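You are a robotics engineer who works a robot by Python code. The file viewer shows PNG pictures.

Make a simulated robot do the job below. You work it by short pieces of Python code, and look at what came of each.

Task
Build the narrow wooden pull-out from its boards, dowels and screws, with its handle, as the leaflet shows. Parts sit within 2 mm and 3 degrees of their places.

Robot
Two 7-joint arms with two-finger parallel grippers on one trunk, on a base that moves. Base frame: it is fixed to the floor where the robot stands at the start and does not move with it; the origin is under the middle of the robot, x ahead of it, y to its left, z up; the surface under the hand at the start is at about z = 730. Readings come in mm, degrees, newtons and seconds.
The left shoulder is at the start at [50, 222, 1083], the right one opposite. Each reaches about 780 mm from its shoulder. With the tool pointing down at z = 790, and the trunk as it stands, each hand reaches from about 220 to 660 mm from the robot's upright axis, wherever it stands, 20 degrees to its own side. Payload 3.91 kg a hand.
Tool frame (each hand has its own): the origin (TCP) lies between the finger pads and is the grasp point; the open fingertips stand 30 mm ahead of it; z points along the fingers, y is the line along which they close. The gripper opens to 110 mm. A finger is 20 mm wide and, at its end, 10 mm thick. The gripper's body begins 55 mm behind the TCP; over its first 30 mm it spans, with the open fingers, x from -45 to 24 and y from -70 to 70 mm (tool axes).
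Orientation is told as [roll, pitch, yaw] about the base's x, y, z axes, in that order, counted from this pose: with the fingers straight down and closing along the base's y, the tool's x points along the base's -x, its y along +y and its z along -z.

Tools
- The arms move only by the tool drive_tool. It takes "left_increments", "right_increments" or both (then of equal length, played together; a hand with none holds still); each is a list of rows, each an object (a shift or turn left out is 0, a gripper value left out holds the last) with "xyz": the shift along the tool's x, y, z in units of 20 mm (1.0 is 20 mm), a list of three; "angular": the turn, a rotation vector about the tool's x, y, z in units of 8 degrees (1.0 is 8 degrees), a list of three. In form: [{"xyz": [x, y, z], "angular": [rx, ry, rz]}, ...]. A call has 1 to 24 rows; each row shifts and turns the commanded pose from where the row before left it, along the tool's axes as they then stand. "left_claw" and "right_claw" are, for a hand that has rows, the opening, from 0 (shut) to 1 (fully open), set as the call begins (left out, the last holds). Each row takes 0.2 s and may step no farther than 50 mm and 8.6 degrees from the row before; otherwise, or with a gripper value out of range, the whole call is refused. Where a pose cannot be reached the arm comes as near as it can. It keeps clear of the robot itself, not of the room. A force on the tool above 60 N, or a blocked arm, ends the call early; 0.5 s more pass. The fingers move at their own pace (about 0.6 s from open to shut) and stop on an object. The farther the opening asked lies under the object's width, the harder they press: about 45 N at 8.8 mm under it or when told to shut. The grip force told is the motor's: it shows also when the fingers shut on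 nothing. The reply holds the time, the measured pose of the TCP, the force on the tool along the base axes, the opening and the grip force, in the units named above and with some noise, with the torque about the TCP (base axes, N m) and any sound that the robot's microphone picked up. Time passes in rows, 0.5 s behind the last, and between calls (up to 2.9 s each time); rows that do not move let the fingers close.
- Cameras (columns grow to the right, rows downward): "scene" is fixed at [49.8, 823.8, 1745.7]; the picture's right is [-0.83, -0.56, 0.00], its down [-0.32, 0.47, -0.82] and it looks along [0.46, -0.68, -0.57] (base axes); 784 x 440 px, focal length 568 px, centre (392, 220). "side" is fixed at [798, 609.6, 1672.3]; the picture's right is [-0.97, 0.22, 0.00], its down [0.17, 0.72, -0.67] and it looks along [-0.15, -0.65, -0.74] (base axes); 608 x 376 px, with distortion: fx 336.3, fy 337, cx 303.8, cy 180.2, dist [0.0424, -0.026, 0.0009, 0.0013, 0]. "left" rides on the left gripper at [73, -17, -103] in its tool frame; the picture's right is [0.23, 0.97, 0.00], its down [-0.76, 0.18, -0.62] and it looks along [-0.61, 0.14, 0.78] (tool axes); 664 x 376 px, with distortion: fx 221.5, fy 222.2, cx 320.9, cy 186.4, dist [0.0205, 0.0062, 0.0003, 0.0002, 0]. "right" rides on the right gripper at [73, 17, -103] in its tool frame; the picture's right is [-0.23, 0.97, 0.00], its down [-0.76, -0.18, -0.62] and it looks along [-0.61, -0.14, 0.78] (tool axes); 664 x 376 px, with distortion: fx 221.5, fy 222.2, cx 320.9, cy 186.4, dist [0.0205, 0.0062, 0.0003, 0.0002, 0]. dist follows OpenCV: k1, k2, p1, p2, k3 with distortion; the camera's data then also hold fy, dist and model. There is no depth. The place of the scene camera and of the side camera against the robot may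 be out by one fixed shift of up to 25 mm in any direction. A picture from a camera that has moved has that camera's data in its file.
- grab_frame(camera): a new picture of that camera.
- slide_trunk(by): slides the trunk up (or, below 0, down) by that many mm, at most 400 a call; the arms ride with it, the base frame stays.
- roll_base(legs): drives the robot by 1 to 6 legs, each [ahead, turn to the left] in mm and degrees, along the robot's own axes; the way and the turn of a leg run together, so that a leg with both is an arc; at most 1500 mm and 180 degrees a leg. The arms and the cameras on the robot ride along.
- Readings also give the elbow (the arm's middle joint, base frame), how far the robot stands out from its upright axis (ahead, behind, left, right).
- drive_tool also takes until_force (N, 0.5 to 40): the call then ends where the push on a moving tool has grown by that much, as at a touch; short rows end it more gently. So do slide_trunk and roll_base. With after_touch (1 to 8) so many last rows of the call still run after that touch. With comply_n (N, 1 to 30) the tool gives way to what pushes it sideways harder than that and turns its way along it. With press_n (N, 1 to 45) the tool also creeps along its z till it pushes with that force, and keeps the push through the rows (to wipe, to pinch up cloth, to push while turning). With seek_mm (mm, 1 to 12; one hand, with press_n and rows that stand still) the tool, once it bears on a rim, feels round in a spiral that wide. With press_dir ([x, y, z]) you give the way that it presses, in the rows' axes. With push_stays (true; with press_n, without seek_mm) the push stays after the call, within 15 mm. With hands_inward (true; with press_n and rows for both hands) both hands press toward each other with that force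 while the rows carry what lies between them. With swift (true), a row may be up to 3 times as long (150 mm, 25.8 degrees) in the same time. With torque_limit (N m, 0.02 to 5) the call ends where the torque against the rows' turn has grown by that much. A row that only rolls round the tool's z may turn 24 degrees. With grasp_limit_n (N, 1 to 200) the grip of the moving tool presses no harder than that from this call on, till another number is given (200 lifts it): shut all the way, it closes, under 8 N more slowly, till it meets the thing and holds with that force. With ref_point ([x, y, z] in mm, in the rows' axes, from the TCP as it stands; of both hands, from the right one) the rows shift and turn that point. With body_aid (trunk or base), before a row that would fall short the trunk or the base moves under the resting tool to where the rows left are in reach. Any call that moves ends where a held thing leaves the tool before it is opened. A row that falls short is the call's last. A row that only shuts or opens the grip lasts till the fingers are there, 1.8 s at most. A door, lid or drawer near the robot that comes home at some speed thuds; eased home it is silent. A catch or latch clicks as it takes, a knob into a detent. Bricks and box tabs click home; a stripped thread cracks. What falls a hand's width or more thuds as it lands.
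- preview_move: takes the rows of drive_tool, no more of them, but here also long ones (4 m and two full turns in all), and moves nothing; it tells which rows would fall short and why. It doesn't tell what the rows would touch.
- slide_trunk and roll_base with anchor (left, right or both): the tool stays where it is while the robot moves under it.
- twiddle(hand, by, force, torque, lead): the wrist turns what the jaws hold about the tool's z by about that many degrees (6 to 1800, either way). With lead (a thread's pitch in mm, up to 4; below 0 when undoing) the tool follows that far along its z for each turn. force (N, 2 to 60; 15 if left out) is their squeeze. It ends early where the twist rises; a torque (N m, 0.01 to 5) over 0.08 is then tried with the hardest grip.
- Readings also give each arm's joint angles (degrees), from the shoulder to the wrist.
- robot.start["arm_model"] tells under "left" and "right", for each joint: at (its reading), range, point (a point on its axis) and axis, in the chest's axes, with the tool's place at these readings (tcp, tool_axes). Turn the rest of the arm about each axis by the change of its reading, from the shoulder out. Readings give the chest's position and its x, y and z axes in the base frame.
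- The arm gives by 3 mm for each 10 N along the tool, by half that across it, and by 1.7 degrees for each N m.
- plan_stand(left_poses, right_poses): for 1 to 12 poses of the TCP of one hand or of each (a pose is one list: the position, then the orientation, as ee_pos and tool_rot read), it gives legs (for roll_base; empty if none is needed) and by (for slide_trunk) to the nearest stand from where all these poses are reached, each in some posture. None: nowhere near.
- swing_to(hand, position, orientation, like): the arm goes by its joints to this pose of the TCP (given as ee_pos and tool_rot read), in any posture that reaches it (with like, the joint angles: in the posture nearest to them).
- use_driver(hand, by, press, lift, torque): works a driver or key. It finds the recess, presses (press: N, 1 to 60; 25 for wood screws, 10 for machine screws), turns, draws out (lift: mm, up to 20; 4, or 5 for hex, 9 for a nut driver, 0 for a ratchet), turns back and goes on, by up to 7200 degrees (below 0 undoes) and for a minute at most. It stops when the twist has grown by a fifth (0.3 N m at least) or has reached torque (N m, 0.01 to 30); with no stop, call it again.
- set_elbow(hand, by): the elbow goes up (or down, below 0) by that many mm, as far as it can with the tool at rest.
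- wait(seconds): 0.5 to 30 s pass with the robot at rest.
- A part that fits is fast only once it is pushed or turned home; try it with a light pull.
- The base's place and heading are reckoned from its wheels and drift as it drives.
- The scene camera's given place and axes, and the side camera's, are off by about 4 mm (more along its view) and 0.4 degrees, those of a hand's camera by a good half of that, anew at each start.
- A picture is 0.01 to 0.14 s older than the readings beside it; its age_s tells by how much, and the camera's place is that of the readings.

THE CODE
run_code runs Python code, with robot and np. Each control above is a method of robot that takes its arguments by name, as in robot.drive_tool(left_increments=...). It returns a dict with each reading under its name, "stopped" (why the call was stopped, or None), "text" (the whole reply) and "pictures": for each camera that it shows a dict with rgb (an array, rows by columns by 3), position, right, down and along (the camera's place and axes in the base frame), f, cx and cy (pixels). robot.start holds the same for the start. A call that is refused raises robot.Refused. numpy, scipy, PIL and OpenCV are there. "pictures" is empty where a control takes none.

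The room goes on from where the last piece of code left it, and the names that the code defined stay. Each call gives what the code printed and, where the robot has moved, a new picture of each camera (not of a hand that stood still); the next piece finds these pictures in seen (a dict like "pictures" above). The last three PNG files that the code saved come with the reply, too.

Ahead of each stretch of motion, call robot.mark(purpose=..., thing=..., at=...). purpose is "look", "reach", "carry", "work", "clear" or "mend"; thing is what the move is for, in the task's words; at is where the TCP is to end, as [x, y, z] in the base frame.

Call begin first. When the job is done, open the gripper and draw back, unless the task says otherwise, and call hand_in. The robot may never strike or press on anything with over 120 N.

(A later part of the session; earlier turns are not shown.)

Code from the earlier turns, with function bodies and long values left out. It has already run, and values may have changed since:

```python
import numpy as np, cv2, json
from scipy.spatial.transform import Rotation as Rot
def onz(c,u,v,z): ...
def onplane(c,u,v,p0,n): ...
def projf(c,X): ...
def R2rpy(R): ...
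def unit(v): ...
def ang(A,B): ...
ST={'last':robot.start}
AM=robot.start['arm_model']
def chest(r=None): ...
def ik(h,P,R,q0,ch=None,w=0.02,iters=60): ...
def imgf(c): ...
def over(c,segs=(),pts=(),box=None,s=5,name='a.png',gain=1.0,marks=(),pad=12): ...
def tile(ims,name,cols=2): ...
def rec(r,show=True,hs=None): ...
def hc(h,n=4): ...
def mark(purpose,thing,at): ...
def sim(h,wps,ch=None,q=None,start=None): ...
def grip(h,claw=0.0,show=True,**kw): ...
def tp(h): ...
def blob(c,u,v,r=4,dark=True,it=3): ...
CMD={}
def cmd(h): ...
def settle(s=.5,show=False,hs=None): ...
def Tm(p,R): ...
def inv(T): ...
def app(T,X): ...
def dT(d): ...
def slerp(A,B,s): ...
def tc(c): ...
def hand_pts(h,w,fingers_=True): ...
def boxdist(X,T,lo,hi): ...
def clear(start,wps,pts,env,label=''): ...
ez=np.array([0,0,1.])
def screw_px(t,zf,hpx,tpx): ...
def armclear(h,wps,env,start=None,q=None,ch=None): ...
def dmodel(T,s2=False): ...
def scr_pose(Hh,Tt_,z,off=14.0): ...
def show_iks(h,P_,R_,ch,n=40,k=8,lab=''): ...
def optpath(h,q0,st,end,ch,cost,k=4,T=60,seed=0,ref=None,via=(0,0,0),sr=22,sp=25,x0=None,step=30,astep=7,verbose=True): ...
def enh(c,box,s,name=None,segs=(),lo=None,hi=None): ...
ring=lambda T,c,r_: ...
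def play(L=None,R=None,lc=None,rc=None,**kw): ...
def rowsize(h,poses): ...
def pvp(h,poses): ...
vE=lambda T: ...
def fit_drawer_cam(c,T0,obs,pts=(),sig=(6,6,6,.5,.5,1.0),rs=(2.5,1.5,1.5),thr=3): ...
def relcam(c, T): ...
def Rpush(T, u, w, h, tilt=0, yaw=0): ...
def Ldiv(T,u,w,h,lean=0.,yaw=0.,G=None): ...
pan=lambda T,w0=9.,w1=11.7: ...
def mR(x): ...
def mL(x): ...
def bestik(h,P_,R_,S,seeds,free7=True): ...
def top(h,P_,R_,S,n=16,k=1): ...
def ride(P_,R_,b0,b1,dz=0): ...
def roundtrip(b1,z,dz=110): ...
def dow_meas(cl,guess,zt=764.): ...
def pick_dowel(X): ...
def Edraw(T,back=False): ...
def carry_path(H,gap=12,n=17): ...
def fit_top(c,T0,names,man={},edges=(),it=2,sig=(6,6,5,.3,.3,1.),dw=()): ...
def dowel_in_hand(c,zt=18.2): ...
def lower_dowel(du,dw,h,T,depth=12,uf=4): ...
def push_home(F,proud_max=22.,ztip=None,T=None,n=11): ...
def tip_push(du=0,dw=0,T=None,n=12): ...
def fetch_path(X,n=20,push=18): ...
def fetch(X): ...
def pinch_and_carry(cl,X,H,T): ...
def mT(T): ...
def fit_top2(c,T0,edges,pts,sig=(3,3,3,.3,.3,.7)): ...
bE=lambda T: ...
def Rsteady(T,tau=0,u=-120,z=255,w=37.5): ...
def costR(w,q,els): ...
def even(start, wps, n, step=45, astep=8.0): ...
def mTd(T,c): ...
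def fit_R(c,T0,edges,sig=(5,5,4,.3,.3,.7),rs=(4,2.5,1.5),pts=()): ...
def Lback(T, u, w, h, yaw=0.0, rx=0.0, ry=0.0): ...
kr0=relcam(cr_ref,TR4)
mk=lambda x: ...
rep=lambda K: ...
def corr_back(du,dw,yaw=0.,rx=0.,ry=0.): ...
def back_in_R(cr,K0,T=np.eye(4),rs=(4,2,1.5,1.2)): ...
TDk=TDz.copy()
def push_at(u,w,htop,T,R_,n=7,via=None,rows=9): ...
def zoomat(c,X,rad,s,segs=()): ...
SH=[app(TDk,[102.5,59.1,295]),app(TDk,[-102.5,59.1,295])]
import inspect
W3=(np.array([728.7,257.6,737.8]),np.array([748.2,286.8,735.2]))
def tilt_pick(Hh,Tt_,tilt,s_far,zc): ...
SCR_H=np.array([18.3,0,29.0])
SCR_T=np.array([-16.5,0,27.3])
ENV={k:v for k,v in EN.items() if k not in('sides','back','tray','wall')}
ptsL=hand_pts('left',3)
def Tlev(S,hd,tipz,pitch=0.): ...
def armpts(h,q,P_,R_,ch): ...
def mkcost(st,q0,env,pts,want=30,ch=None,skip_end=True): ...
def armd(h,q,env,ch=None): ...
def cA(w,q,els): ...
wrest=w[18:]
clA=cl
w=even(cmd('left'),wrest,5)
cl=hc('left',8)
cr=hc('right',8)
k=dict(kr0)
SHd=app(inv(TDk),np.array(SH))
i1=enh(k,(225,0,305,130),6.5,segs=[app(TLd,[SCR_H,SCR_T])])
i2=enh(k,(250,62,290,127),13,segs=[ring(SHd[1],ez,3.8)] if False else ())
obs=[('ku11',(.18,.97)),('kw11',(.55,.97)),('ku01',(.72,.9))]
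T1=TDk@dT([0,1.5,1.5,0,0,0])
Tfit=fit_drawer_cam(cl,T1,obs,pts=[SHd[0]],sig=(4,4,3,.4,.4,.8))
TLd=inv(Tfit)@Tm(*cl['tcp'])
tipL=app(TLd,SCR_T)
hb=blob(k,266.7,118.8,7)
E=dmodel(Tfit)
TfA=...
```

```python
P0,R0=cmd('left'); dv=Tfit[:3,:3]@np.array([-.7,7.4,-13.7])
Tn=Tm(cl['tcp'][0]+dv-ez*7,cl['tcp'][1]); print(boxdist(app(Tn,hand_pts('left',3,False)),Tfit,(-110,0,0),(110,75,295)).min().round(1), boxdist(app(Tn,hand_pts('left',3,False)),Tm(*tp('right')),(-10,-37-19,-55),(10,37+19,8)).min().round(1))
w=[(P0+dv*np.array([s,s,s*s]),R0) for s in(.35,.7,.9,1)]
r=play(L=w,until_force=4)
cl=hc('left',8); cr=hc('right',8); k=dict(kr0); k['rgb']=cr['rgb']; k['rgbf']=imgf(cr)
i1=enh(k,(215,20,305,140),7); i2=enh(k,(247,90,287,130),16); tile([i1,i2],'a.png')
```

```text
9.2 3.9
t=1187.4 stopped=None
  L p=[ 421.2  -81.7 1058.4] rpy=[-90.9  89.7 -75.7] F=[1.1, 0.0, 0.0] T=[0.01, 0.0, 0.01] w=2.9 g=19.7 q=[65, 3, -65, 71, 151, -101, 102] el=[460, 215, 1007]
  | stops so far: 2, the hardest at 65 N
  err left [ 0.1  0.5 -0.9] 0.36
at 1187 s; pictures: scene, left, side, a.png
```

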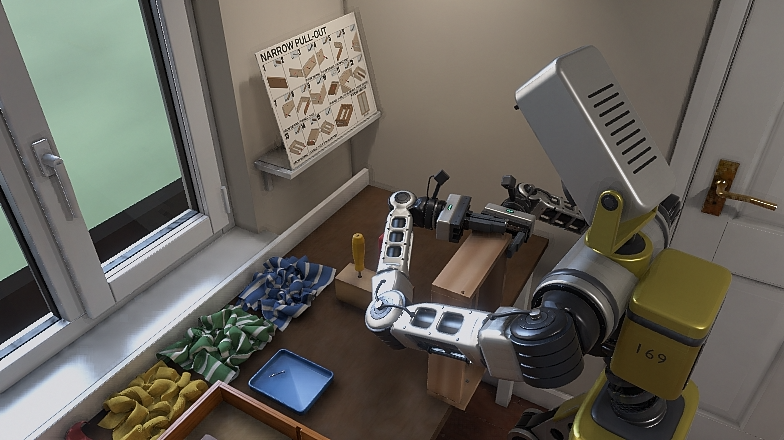

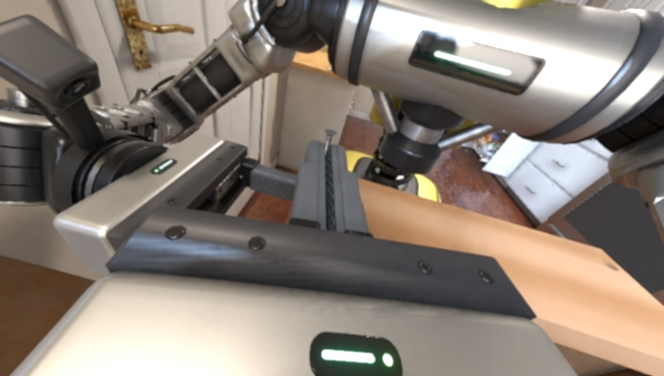

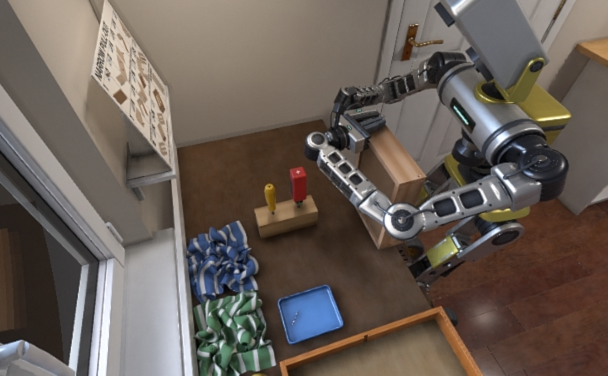

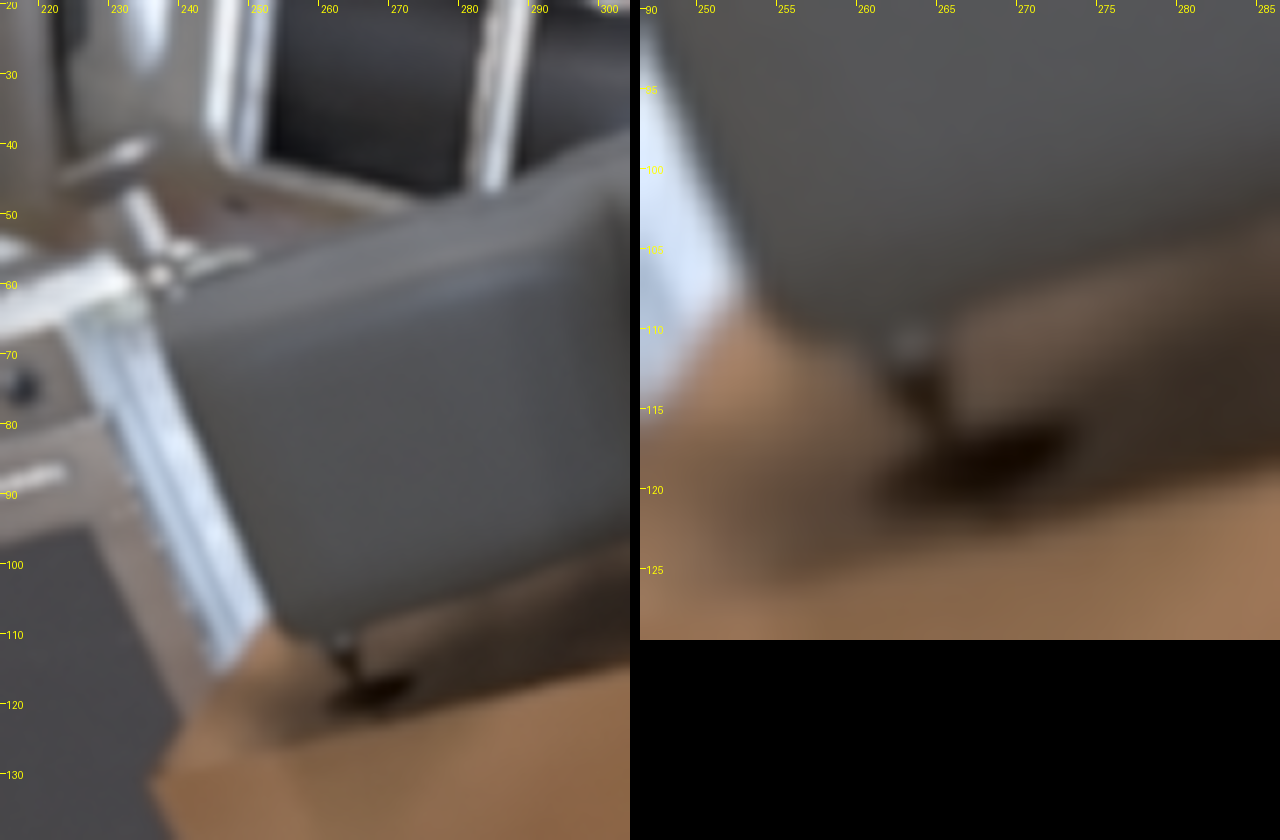

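```python
Tfit=fit_drawer_cam(cl,Tfit,obs[:2]+[('ku01',(.76,.86))],pts=[SHd[0]],sig=(3,3,2,.3,.3,.6))
TLd=inv(Tfit)@Tm(*cl['tcp']); tipL=app(TLd,SCR_T); print('tip by L',tipL.round(1), onplane(k,265.6,117.2,[tipL[0],0,0],[1,0,0]).round(1))
P0,R0=cmd('left'); du=np.clip(-102.5-tipL[0],-1,1)*.6; dv=Tfit[:3,:3]@np.array([du,0,0])
w=[(P0+dv-ez*s,R0) for s in(1.2,2.4,3.6,4.8,5.8)]
r=play(L=w,until_force=2.5)
cl=hc('left',8); cr=hc('right',8); k=dict(kr0); k['rgb']=cr['rgb']; k['rgbf']=imgf(cr)
enh(k,(215,30,365,140),7,name='a.png')
```

```text
fit [-0.36 -0.83 -0.12 -0.01 -0.07 -0.05] [('ku11', 10, -0.06, 0.25), ('kw11', 10, 0.09, 0.09), ('ku01', 7, -0.01, 0.06)]
pts [[0.26, -0.76]]
tip by L [-102.5   58.3  297.1] [-102.5   59.9  296.6]
t=1188.6 stopped=None
  L p=[ 420.8  -80.9 1052.9] rpy=[-121.1   89.7 -106. ] F=[1.2, -0.9, 1.8] T=[0.0, 0.03, 0.01] w=2.9 g=19.7 q=[65, 3, -65, 71, 150, -101, 102] el=[461, 214, 1005]
  | stops so far: 2, the hardest at 65 N
  err left [ 0.6 -0.2 -1.2] 0.35
at 1189 s; pictures: scene, left, side, a.png
```

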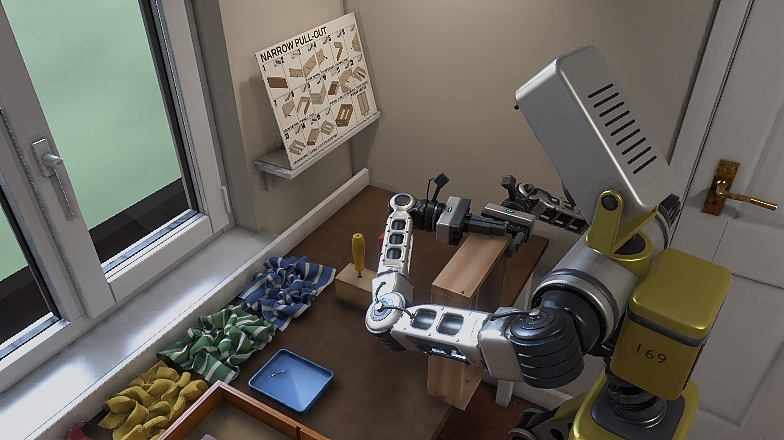

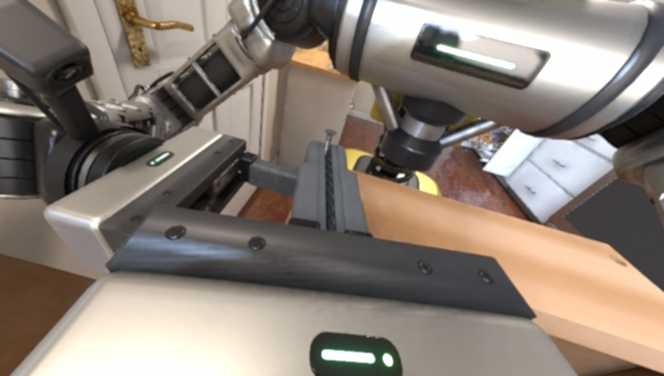

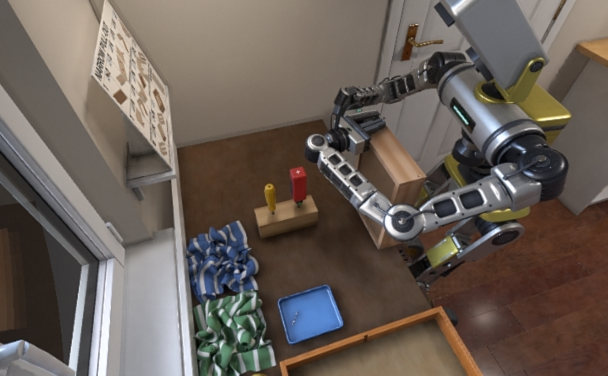

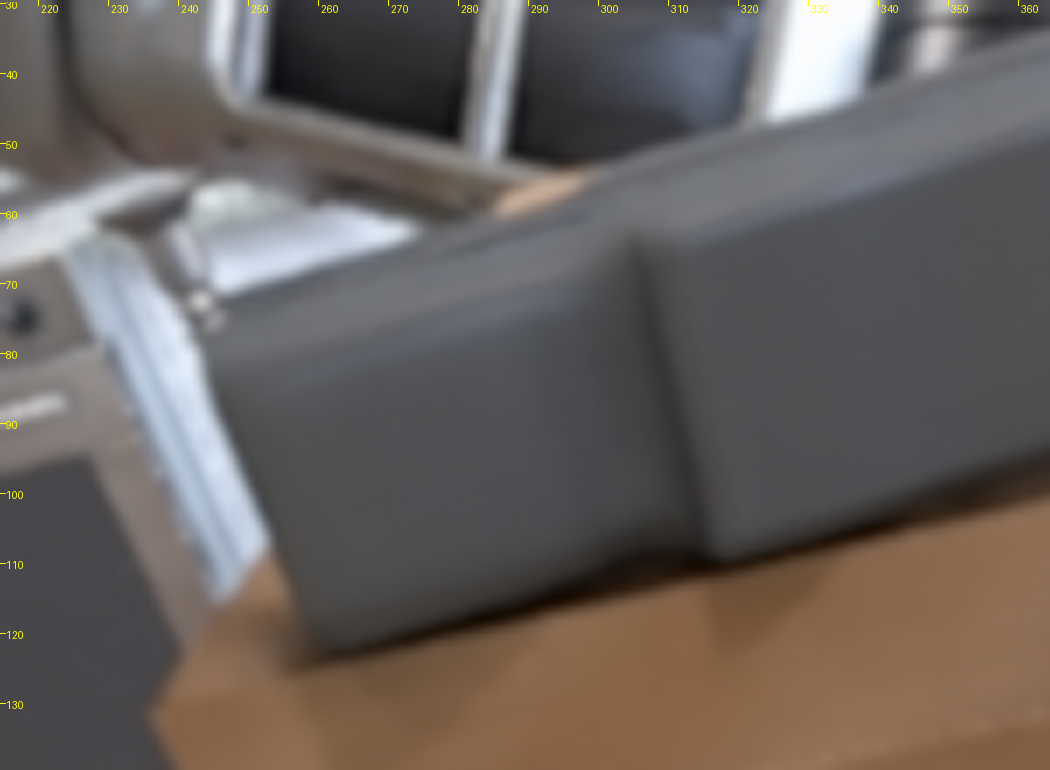

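```python
r=settle(.5); print(r['left_mean force'])
P0,R0=cmd('left')
r=play(L=[(P0-ez*s,R0) for s in(.8,1.5,1.5,1.5)],until_force=2.5); print(r.get('left_mean force'))
cl=hc('left',8); cr=hc('right',8); k=dict(kr0); k['rgb']=cr['rgb']; k['rgbf']=imgf(cr)
i1=enh(k,(215,40,335,140),6); i2=over(cl,box=(300,110,360,170),s=10,name=None); tile([i1,i2],'a.png')
```

```text
[1.37, 0.04, 1.05]
t=1190.3 stopped=stopped in row 3 (left hand): the force on the tool changed by as much as was asked; the commanded pose now lies on the row's line, as far along as the tool got
  L p=[ 420.4  -81.3 1051.6] rpy=[-105.9   89.7  -90.8] F=[0.6, 0.7, 0.9] T=[0.01, -0.01, -0.03] w=2.9 g=19.7 q=[65, 3, -65, 71, 150, -102, 102] el=[461, 213, 1002]
  | stops so far: 2, the hardest at 65 N | stopped in row 3 (left hand): the force on the tool changed by as much as was asked; the commanded pose now lies on the row's line, as far along as the tool got
  err left [ 0.9  0.1 -1.4] 0.36
None
at 1190 s; pictures: scene, left, side, a.png
```

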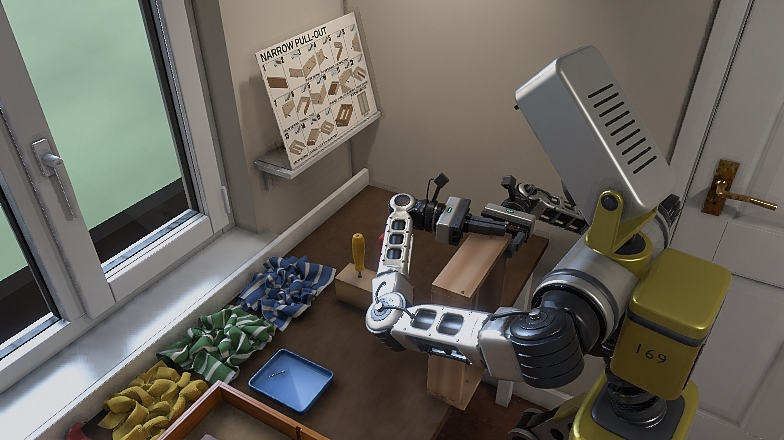

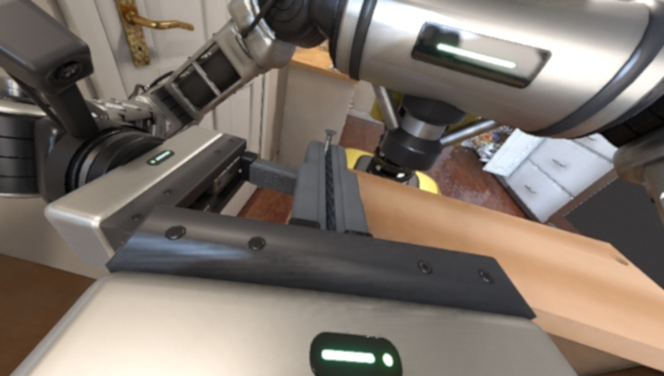

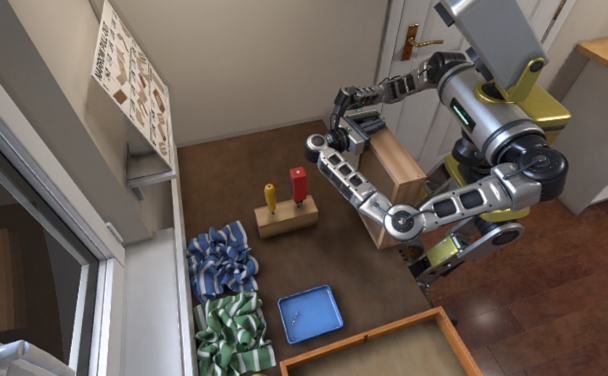

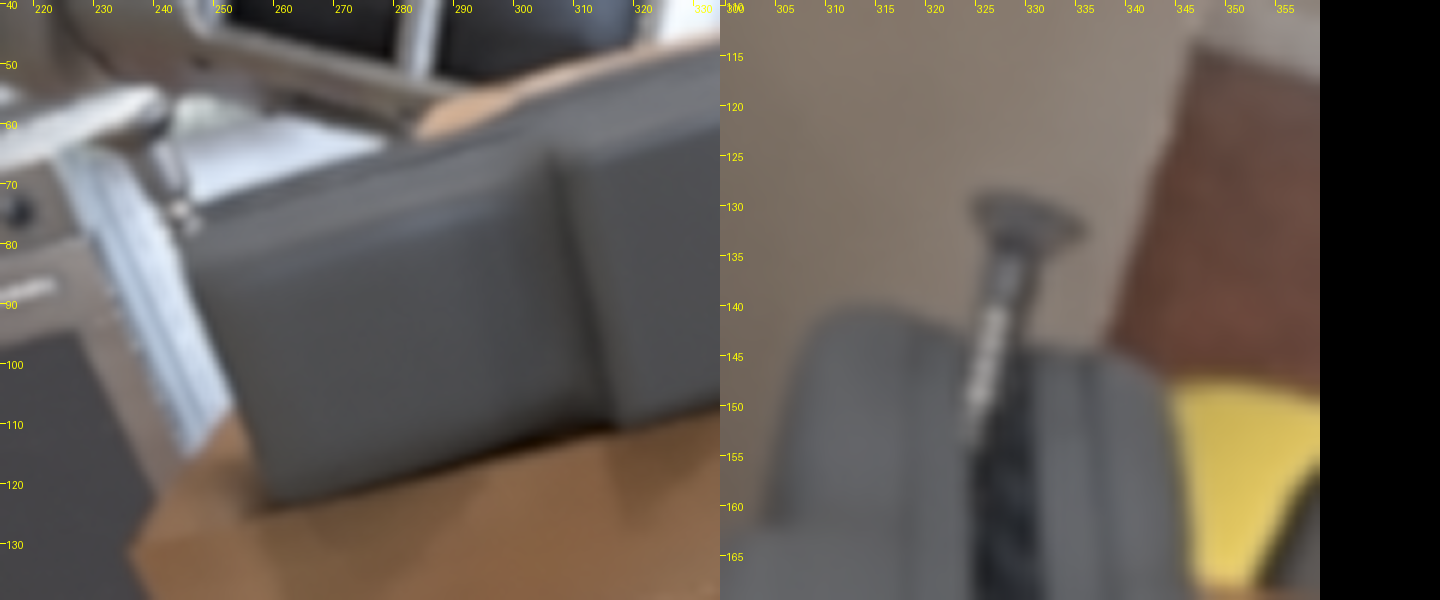

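```python
mark('clear','wood screw',tp('left')[0])
r=grip('left',0.057,grasp_limit_n=200)
cl=hc('left',8); cr=hc('right',8); k=dict(kr0); k['rgb']=cr['rgb']; k['rgbf']=imgf(cr)
i1=enh(k,(215,40,335,140),6); i2=over(cl,box=(300,110,360,170),s=10,name=None); tile([i1,i2],'a.png')
```

```text
t=1191.0 stopped=None
  L p=[ 420.3  -81.2 1051.5] rpy=[-104.3   89.7  -89.1] F=[-0.1, 0.6, -0.6] T=[0.02, -0.01, 0.0] w=7.2 g=7.5 q=[65, 3, -65, 71, 150, -102, 102] el=[461, 213, 1002]
  | stops so far: 2, the hardest at 65 N
at 1191 s; pictures: scene, left, side, a.png
```

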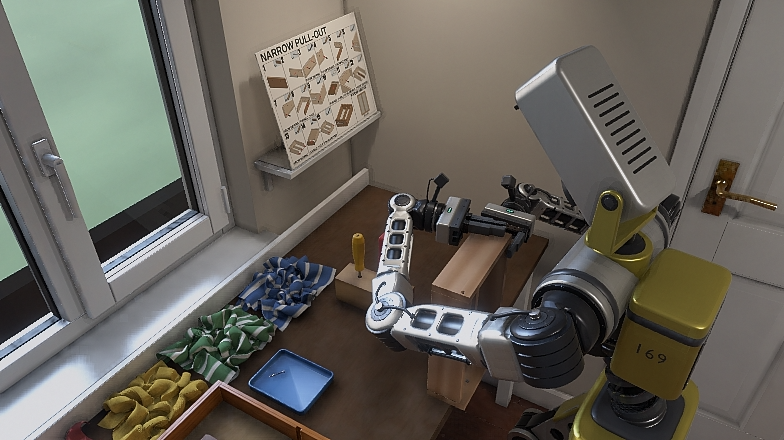

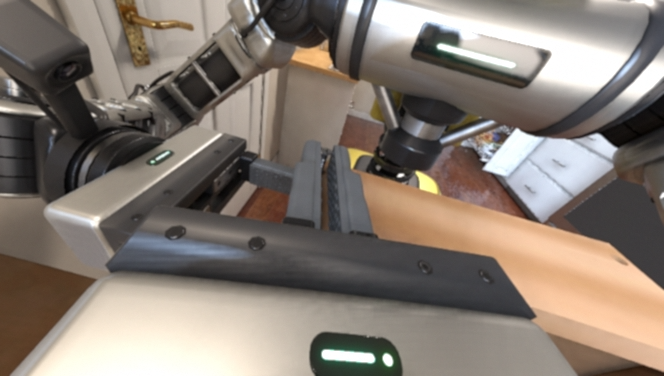

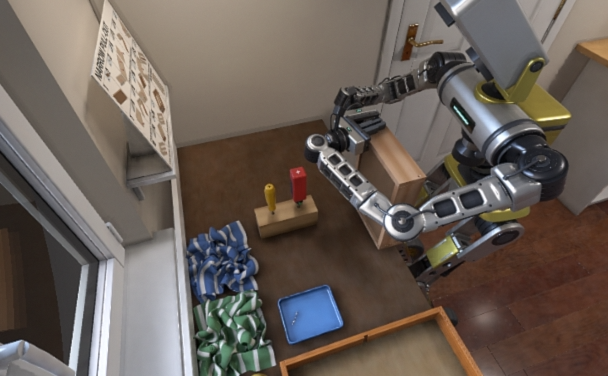

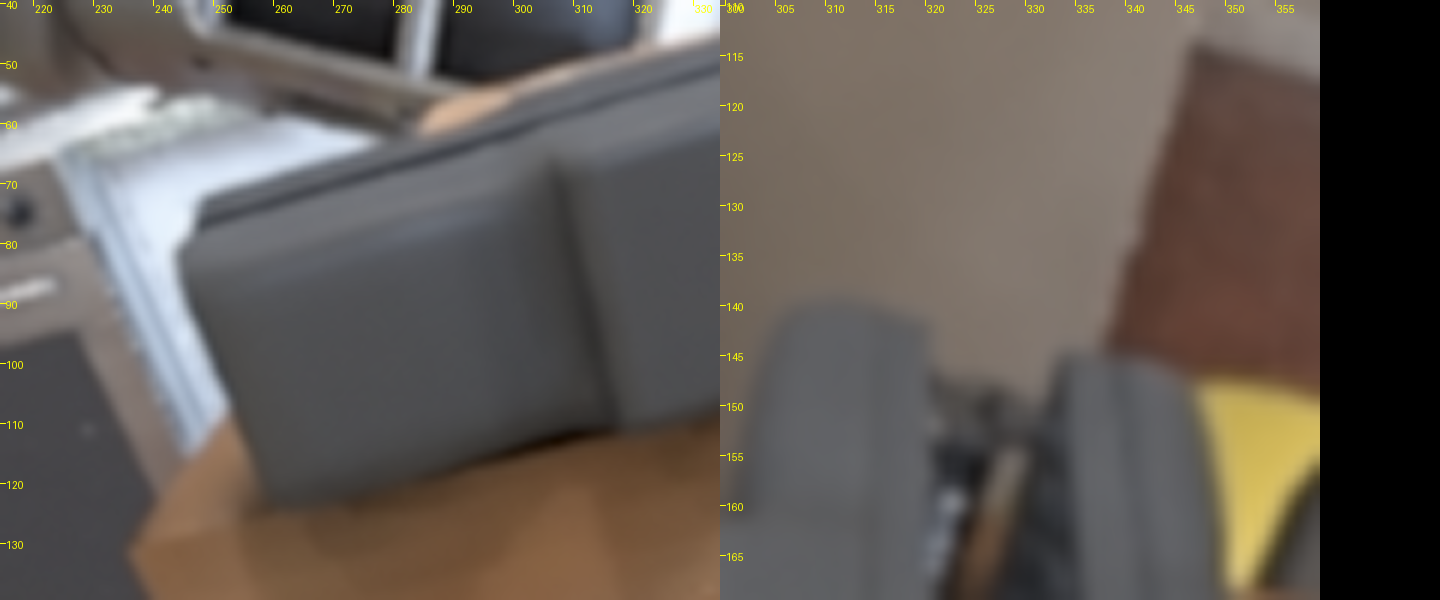

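```python
SH=[np.array([378.0,116.0,1040.0]),np.array([393.6,-88.4,1040.0])]
SCR_H=np.array([16.3,0,26.5]); SCR_T=np.array([-18.6,0,28.9])
for hd in(-100,-110,-120,-130,-140,-150,-160):
    Te=Tlev(SH[0],hd,1040-6,2); X=app(Te,ptsL)
    print(hd, round(float(boxdist(app(Te,hand_pts('left',3,False)),*ENV['pull']).min())))
    show_iks('left',Te[:3,3],Te[:3,:3],chest(),n=40,k=6)
P3,R3=scr_pose(W3[0].copy(),W3[1].copy(),764); print(P3,R2rpy(R3)); show_iks('left',P3,R3,chest(),n=40,k=6); print(AM['left']['range'])
```

```text
-100 62

-110 53

    11 [10, 14, 17, 130, -57, 104, -36] [263, 310, 843]
    11 [10, 14, 17, 130, 123, -104, 144] [263, 310, 843]
    13 [9, 17, 16, 130, -56, 102, -37] [259, 324, 846]
    14 [3, 62, -5, 130, -32, 68, -71] [238, 498, 984]
    14 [9, 73, -15, 130, -22, 63, -82] [244, 519, 1036]
    14 [-31, 117, 5, 130, 20, 62, -131] [298, 495, 1231]
-120 44

    9 [14, 17, 9, 124, -52, 106, -39] [286, 324, 854]
    10 [14, 19, 9, 124, -51, 105, -40] [285, 332, 856]
    11 [14, 20, 8, 124, 129, -104, 140] [284, 335, 857]
    20 [16, 54, -14, 124, -33, 80, -67] [275, 472, 958]
    20 [26, 67, -30, 124, -23, 73, -79] [281, 503, 1018]
    20 [-43, 121, 18, 124, 17, 70, -127] [330, 481, 1227]
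-130 37

    9 [20, 23, 0, 118, 134, -106, 136] [309, 346, 871]
    26 [25, 48, -20, 118, -33, 89, -64] [310, 446, 944]
    26 [40, 62, -43, 118, -22, 81, -79] [318, 486, 1016]
-140 31

    9 [27, 29, -13, 112, 141, -106, 129] [335, 368, 897]
    17 [32, 41, -25, 112, -32, 98, -63] [340, 419, 938]
    26 [49, 56, -52, 112, -21, 89, -80] [351, 465, 1015]
-150 27

    8 [36, 34, -28, 107, -32, 107, -60] [365, 385, 930]
    18 [57, 50, -59, 107, -20, 97, -81] [382, 443, 1020]
    9 [117, 43, -138, 107, 8, 92, -123] [413, 417, 1211]
    9 [117, 43, -138, 107, 8, 92, -123] [413, 417, 1211]
-160 24

    8 [53, 40, -52, 102, -23, 107, -74] [401, 403, 990]
    11 [63, 45, -67, 102, -18, 104, -83] [409, 419, 1029]
    11 [114, 36, -136, 102, 7, 100, -124] [434, 386, 1212]
    11 [114, 36, -136, 102, 7, 100, -124] [434, 385, 1213]
[736.48 269.24 764.  ] [ 0.    0.   56.26]

    25 [56, 5, 7, 33, -2, -90, 52] [449, 250, 975]
    10 [57, 14, -22, 33, -154, 88, -119] [449, 283, 982]
    24 [60, 17, -37, 33, -140, 86, -116] [451, 296, 991]
    14 [76, -9, 103, 33, -95, -70, 35] [475, 191, 1049]
    16 [83, 20, -131, 33, 125, -62, 68] [478, 304, 1077]
    13 [84, 19, -134, 33, -52, 62, -113] [478, 302, 1080]
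[[-66.0, 170.0], [-23.0, 147.0], [-147.0, 147.0], [2.0, 144.0], [-164.0, 164.0], [-115.0, 115.0], [-172.0, 172.0]]
at 1191 s; pictures: none, as the robot has not moved
```

```python
ENV['pull']=(Tfit,(-110,0,0),(110,75,295))
P0,R0=cmd('left'); q0=np.array(ST['last']['left_joint angles'],float)
stB=(P0-R0[:,2]*22+ez*7,R0); qB=ik('left',*stB,q0)[0]
W3=(W3[0]+np.array([-1,1,0]),W3[1]+np.array([-1,1,0]))
P3,R3=scr_pose(W3[0].copy(),W3[1].copy(),764); endB=(P3+ez*20,R3)
print(ang(stB[1],endB[1]),Rot.from_matrix(endB[1]@stB[1].T).as_rotvec().round(2))
ENV2=dict(ENV); ENV2['screw']=(Tm(SH[1],np.eye(3)),(-4,-4,0),(4,4,17))
c0=mkcost(stB,qB,ENV2,hand_pts('left',12)[::5])
oB=optpath('left',qB,stB,endB,chest(),c0,T=60,via=(30,0,70))
print([x[0].round().tolist() for x in oB['w']])
w=[(P0-R0[:,2]*8+ez*2,R0),stB]+even(stB,oB['w'],19); print(rowsize('left',w),pvp('left',w))
clear(cmd('left'),w,hand_pts('left',12),ENV2,'back'); armclear('left',w,ENV)
```

```text
97.24576898724918 [ 0.94 -1.3   0.57]
opt 408 223 (101, 582) [ 74.  26. -87.  39.  84. -76.  73.] 0.0 14 [ 463.  332. 1046.] ymin 232.0
[[468.0, -28.0, 1090.0], [510.0, 43.0, 1071.0], [569.0, 124.0, 1010.0], [644.0, 203.0, 912.0], [735.0, 270.0, 784.0]]
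(np.float64(41.1), np.float64(7.3)) every row is in reach
  clear back {'table': (25, [735, 270, 784]), 'red': (49, [420, -81, 1052]), 'frame': (54, [735, 270, 784]), 'pull': (1, [420, -81, 1052]), 'right_fing': (0, [420, -81, 1052]), 'right_body': (14, [420, -81, 1052]), 'right_cam': (55, [420, -81, 1052]), 'screw': (1, [420, -81, 1052])}
  arm axis {'red': 97, 'pull': 67, 'right_fing': 140} [ 74.  26. -87.  39.  84. -76.  73.] [ 463.  332. 1046.]
at 1191 s; pictures: scene, side
```

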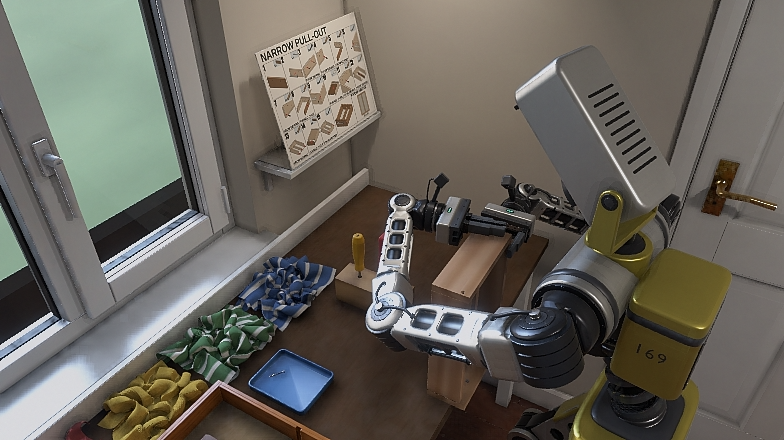

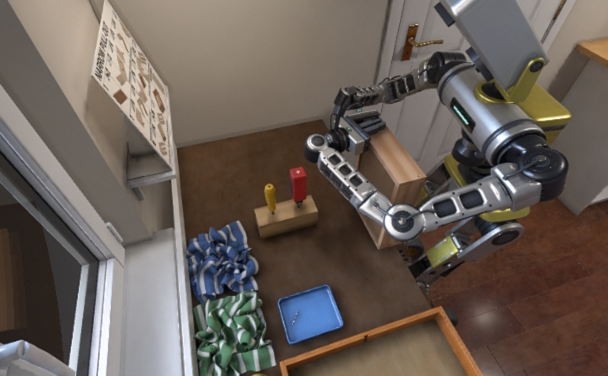

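```python
r=grip('left',0.105,show=False); print(r['left_grip_width'],r['left_grasp_force'])
mark('reach','wood screw',P3)
r=play(L=w)
cl=hc('left',8); cr=hc('right',8); k=dict(kr0); k['rgb']=cr['rgb']; k['rgbf']=imgf(cr)
i1=enh(k,(225,60,305,140),8); i2=over(cl,segs=[W3],box=(290,105,360,175),s=10,name=None); tile([i1,i2],'a.png')
```

```text
11.3 0.1
t=1196.3 stopped=None
  L p=[735.7 269.3 783.5] rpy=[ 0.4  0.2 56.2] F=[-0.3, -0.8, -0.3] T=[0.05, 0.0, 0.01] w=11.3 g=0.0 q=[73, 25, -84, 36, 82, -77, 72] el=[461, 326, 1043]
  | stops so far: 2, the hardest at 65 N
  err left [-0.2  0.9  0.5] 0.5
at 1196 s; pictures: scene, right, left, side, a.png
```

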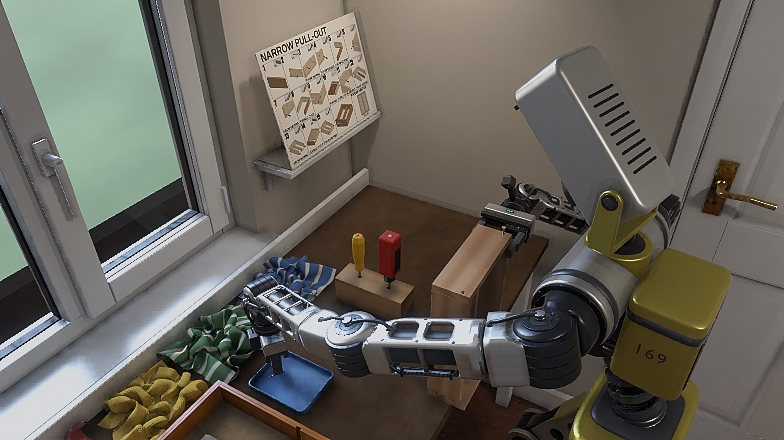

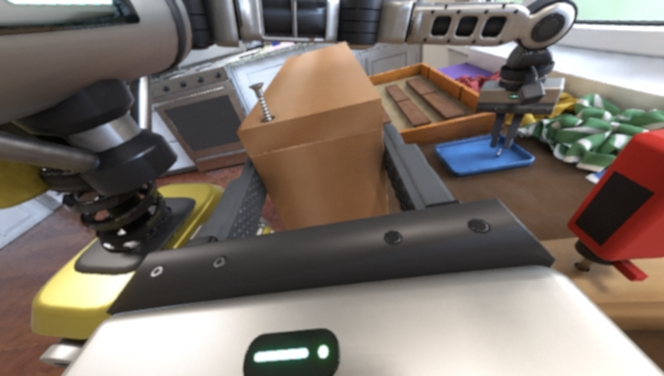

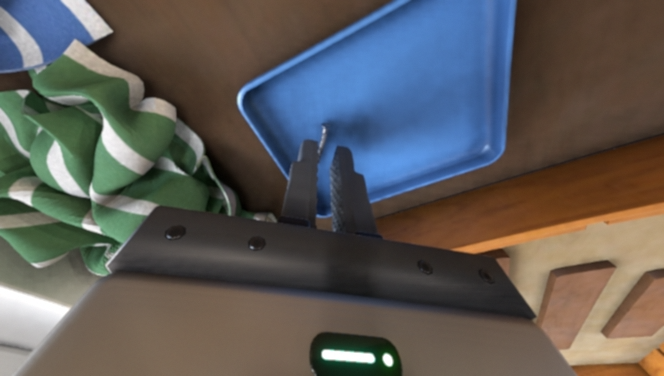

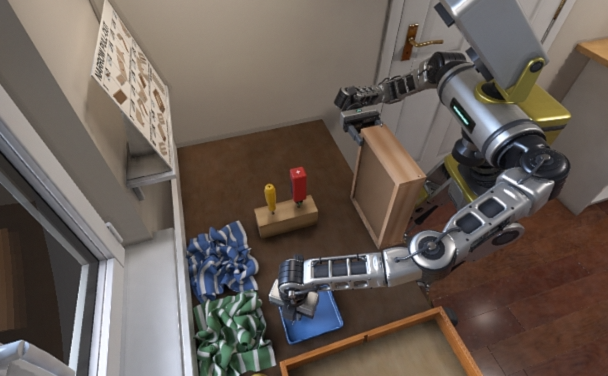

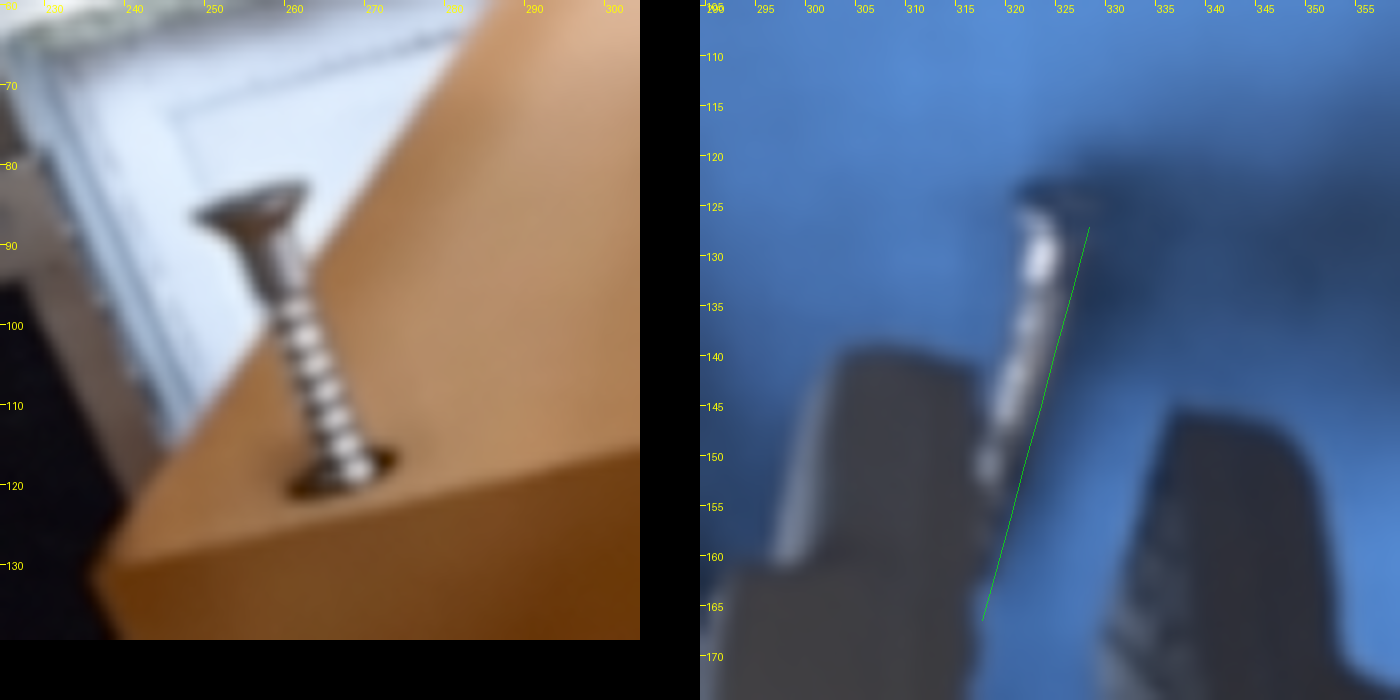

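```python
Hh=onz(cl,325.2,123.9,738.3); M=onz(cl,319.6,147,736.8); a=unit(M-Hh); Tt=Hh+a*35; print(Hh.round(1),Tt.round(1))
P3,R3=scr_pose(Hh.copy(),Tt.copy(),764.5,off=14.5); Pn,Rn=cl['tcp']; d=P3-Pn; print(d.round(1),R2rpy(R3).round(1))
P0,R0=cmd('left'); dd=np.r_[d[:2],0]; R1=R3@Rn.T@R0
w=[(P0+dd*.6-ez*5,slerp(R0,R1,.6)),(P0+dd-ez*10,R1),(P0+dd-ez*14.5,R1)]+[(P0+dd-ez*(14.5+k*1.2),R1) for k in range(1,8)]
r=play(L=w,until_force=2.5)
cl=hc('left',8); over(cl,box=(290,110,360,190),s=10,name='a.png')
```

```text
[728.9 255.3 738.3] [747.9 284.6 735.5]
[  1.1  -1.9 -19. ] [ 0.   0.  57.2]
t=1198.6 stopped=stopped in row 9 (left hand): the force on the tool changed by as much as was asked; the commanded pose now lies on the row's line, as far along as the tool got
  L p=[736.4 268.2 764.1] rpy=[-0.5 -0.2 57.1] F=[0.3, -0.6, -0.8] T=[0.02, -0.01, -0.01] w=11.3 g=0.0 q=[71, 23, -84, 33, 81, -74, 72] el=[462, 317, 1034]
  | stops so far: 2, the hardest at 65 N | stopped in row 9 (left hand): the force on the tool changed by as much as was asked; the commanded pose now lies on the row's line, as far along as the tool got
  err left [ 0.2  0.2 -3. ] 0.12
at 1199 s; pictures: scene, right, left, side, a.png
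```

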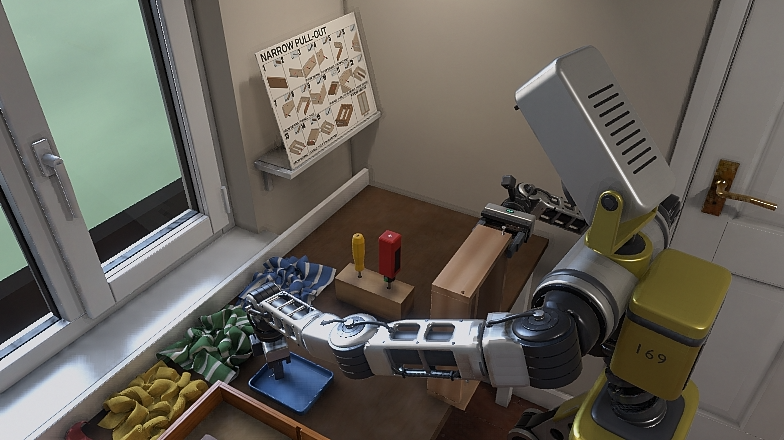

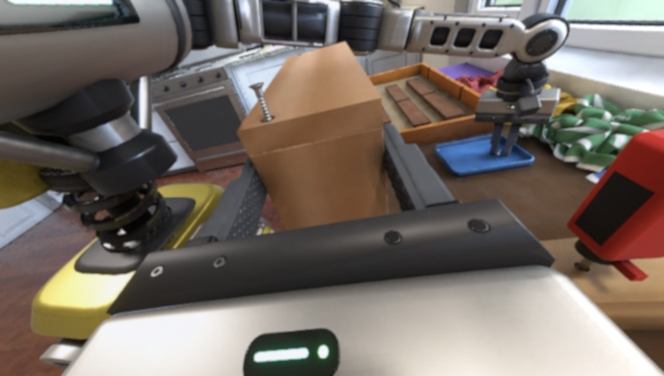

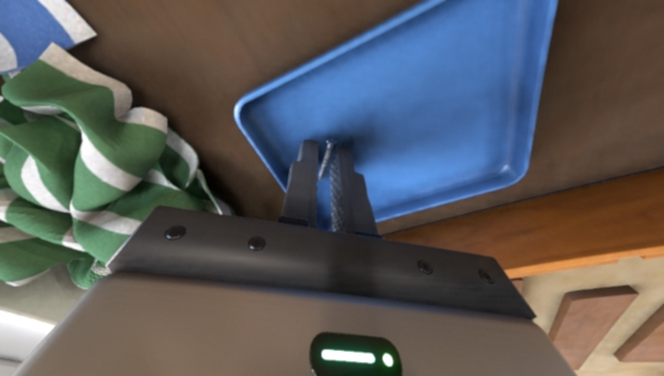

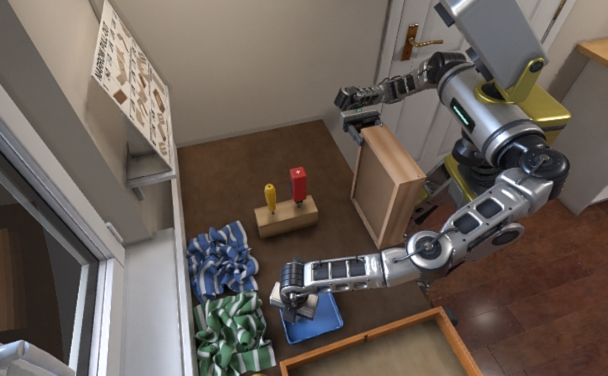

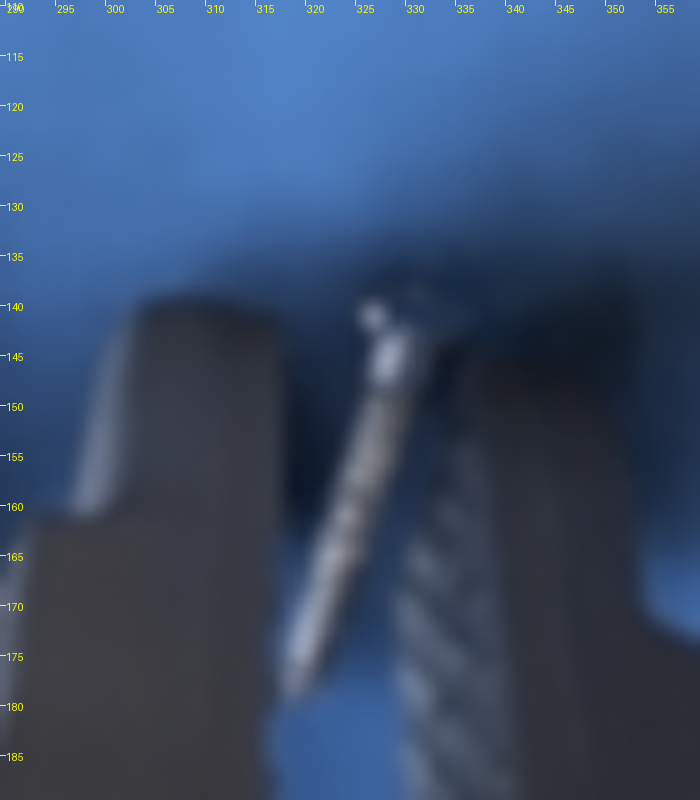

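```python
t=tc(cl); Hh,Tt=screw_px(t,30,(330.8,139.8),(318,181)); print(Hh.round(1),Tt.round(1),np.linalg.norm(Hh-Tt).round(1))
if Hh[0]>13:
    r=grip('left',0.0,grasp_limit_n=20)
    cl=hc('left',8); enh(cl,(300,120,350,170),14,name='a.png')
```

```text
[13.8  1.2 26.2] [-21.7   0.7  28.8] 35.5
t=1199.2 stopped=None
  L p=[736.4 268.1 764.2] rpy=[-0.5 -0.2 57.1] F=[0.3, -0.9, 0.3] T=[0.03, -0.01, -0.02] w=2.5 g=28.0 q=[71, 24, -84, 34, 81, -74, 72] el=[462, 317, 1034]
  | stops so far: 2, the hardest at 65 N
at 1199 s; pictures: scene, left, side, a.png
```

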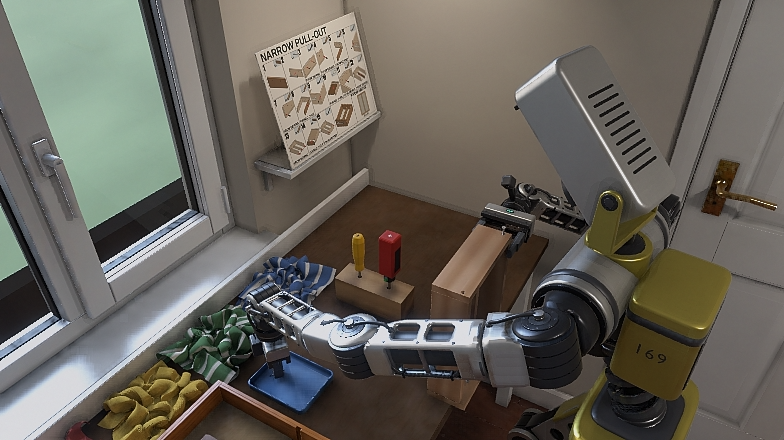

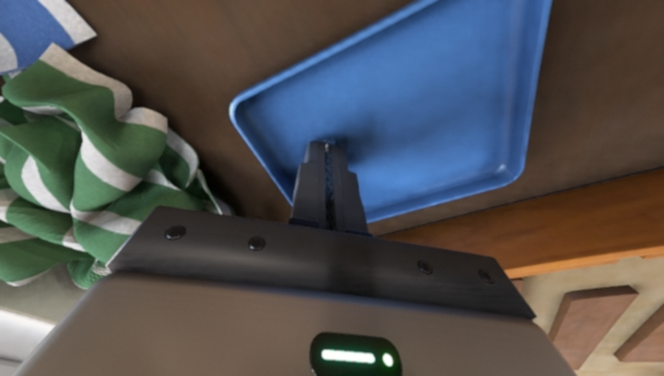

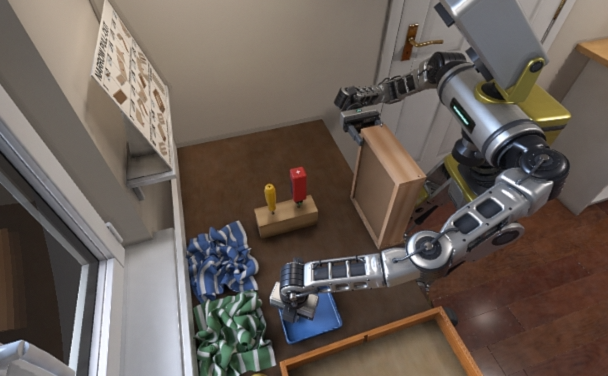

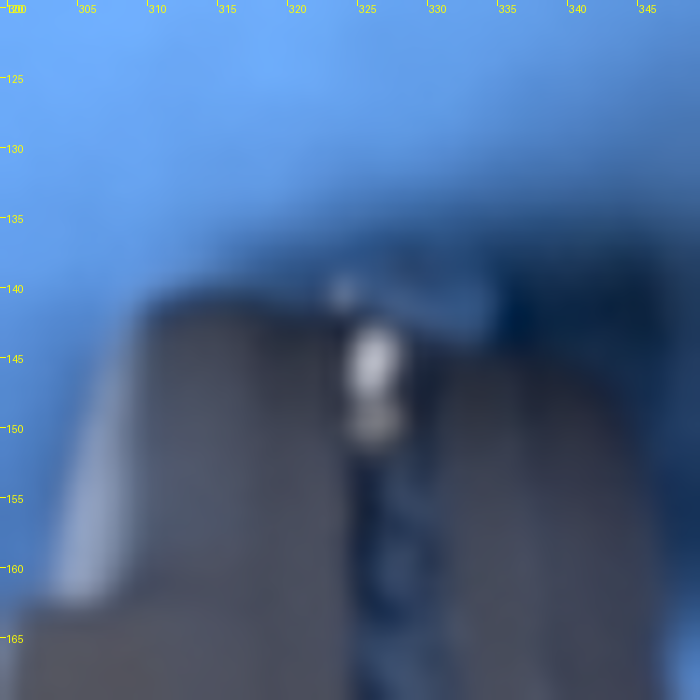

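```python
SCR_H=np.array([13.8,0,26.2]); SCR_T=np.array([-21.3,0,28.8])
P0,R0=cmd('left'); q0=np.array(ST['last']['left_joint angles'],float)
stC=(P0+np.array([-4,0,26.]),R0); qC=ik('left',*stC,q0)[0]
res={}
for hd in(-125,-135):
    Te=Tlev(SH[0],hd,1040+13,4); endC=(Te[:3,3]-Te[:3,2]*4,Te[:3,:3])
    print(hd,ang(stC[1],endC[1])); sim('left',[endC],q=qC,start=stC)
    res[hd]=optpath('left',qC,stC,endC,chest(),mkcost(stC,qC,ENV2,ptsL[::5]),T=35,via=(10,20,60))
    print([x[0].round().tolist() for x in res[hd]['w']])
```

```text
-125 86.26582329541458
  sim left q [ 46.  69. -46. 121. 162. -76. 101.] err 0.0 minmargin 2 elbow [ 307.  503. 1047.] y 365.0 503.0 zmin 1047.0
opt 288 230 (87, 468) [ 45.  68. -45. 121. 161. -76. 101.] 0.0 3 [ 307.  502. 1045.] ymin 363.0
[[647.0, 243.0, 880.0], [561.0, 224.0, 951.0], [485.0, 206.0, 1004.0], [427.0, 181.0, 1045.0], [396.0, 142.0, 1077.0]]
-135 86.96578586440772
  sim left q [ 54.  62. -54. 115. 162. -84. 101.] err 0.0 minmargin 2 elbow [ 342.  482. 1042.] y 363.0 482.0 zmin 1042.0
opt 288 234 (87, 474) [ 54.  62. -53. 115. 162. -84. 101.] 0.0 2 [ 342.  482. 1041.] ymin 366.0
[[632.0, 248.0, 892.0], [549.0, 232.0, 971.0], [482.0, 212.0, 1027.0], [433.0, 183.0, 1061.0], [400.0, 138.0, 1077.0]]
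at 1199 s; pictures: none, as the robot has not moved
```

```python
oC=res[-125]
w=[(P0+ez*4,R0),(P0+np.array([-1,0,14]),R0),stC]+even(stC,oC['w'],14); print(rowsize('left',w),pvp('left',w))
clear(cmd('left'),w,ptsL,ENV2,'carry'); armclear('left',w,ENV)
t=tc(cl)
for i in range(11,17):
    T=Tm(*w[i]); print(i,w[i][0].round(),projf(t,app(inv(T),np.array(SH))).round().tolist())
```

```text
(np.float64(38.4), np.float64(6.8)) every row is in reach
  clear carry {'table': (5, [736, 268, 764]), 'frame': (38, [736, 268, 764]), 'pull': (11, [407, 158, 1065])}
  arm axis {} [ 46.  69. -46. 121. 162. -76. 101.] [ 307.  503. 1048.]
11 [494. 209. 998.] [[450.0, -70.0], [259.0, -410.0]]
12 [ 472.  201. 1014.] [[394.0, 4.0], [244.0, -191.0]]
13 [ 450.  193. 1028.] [[359.0, 55.0], [233.0, -87.0]]
14 [ 430.  183. 1043.] [[335.0, 98.0], [225.0, -18.0]]
15 [ 412.  166. 1059.] [[321.0, 142.0], [220.0, 35.0]]
16 [ 396.  142. 1077.] [[314.0, 190.0], [215.0, 82.0]]
at 1199 s; pictures: scene, side
```

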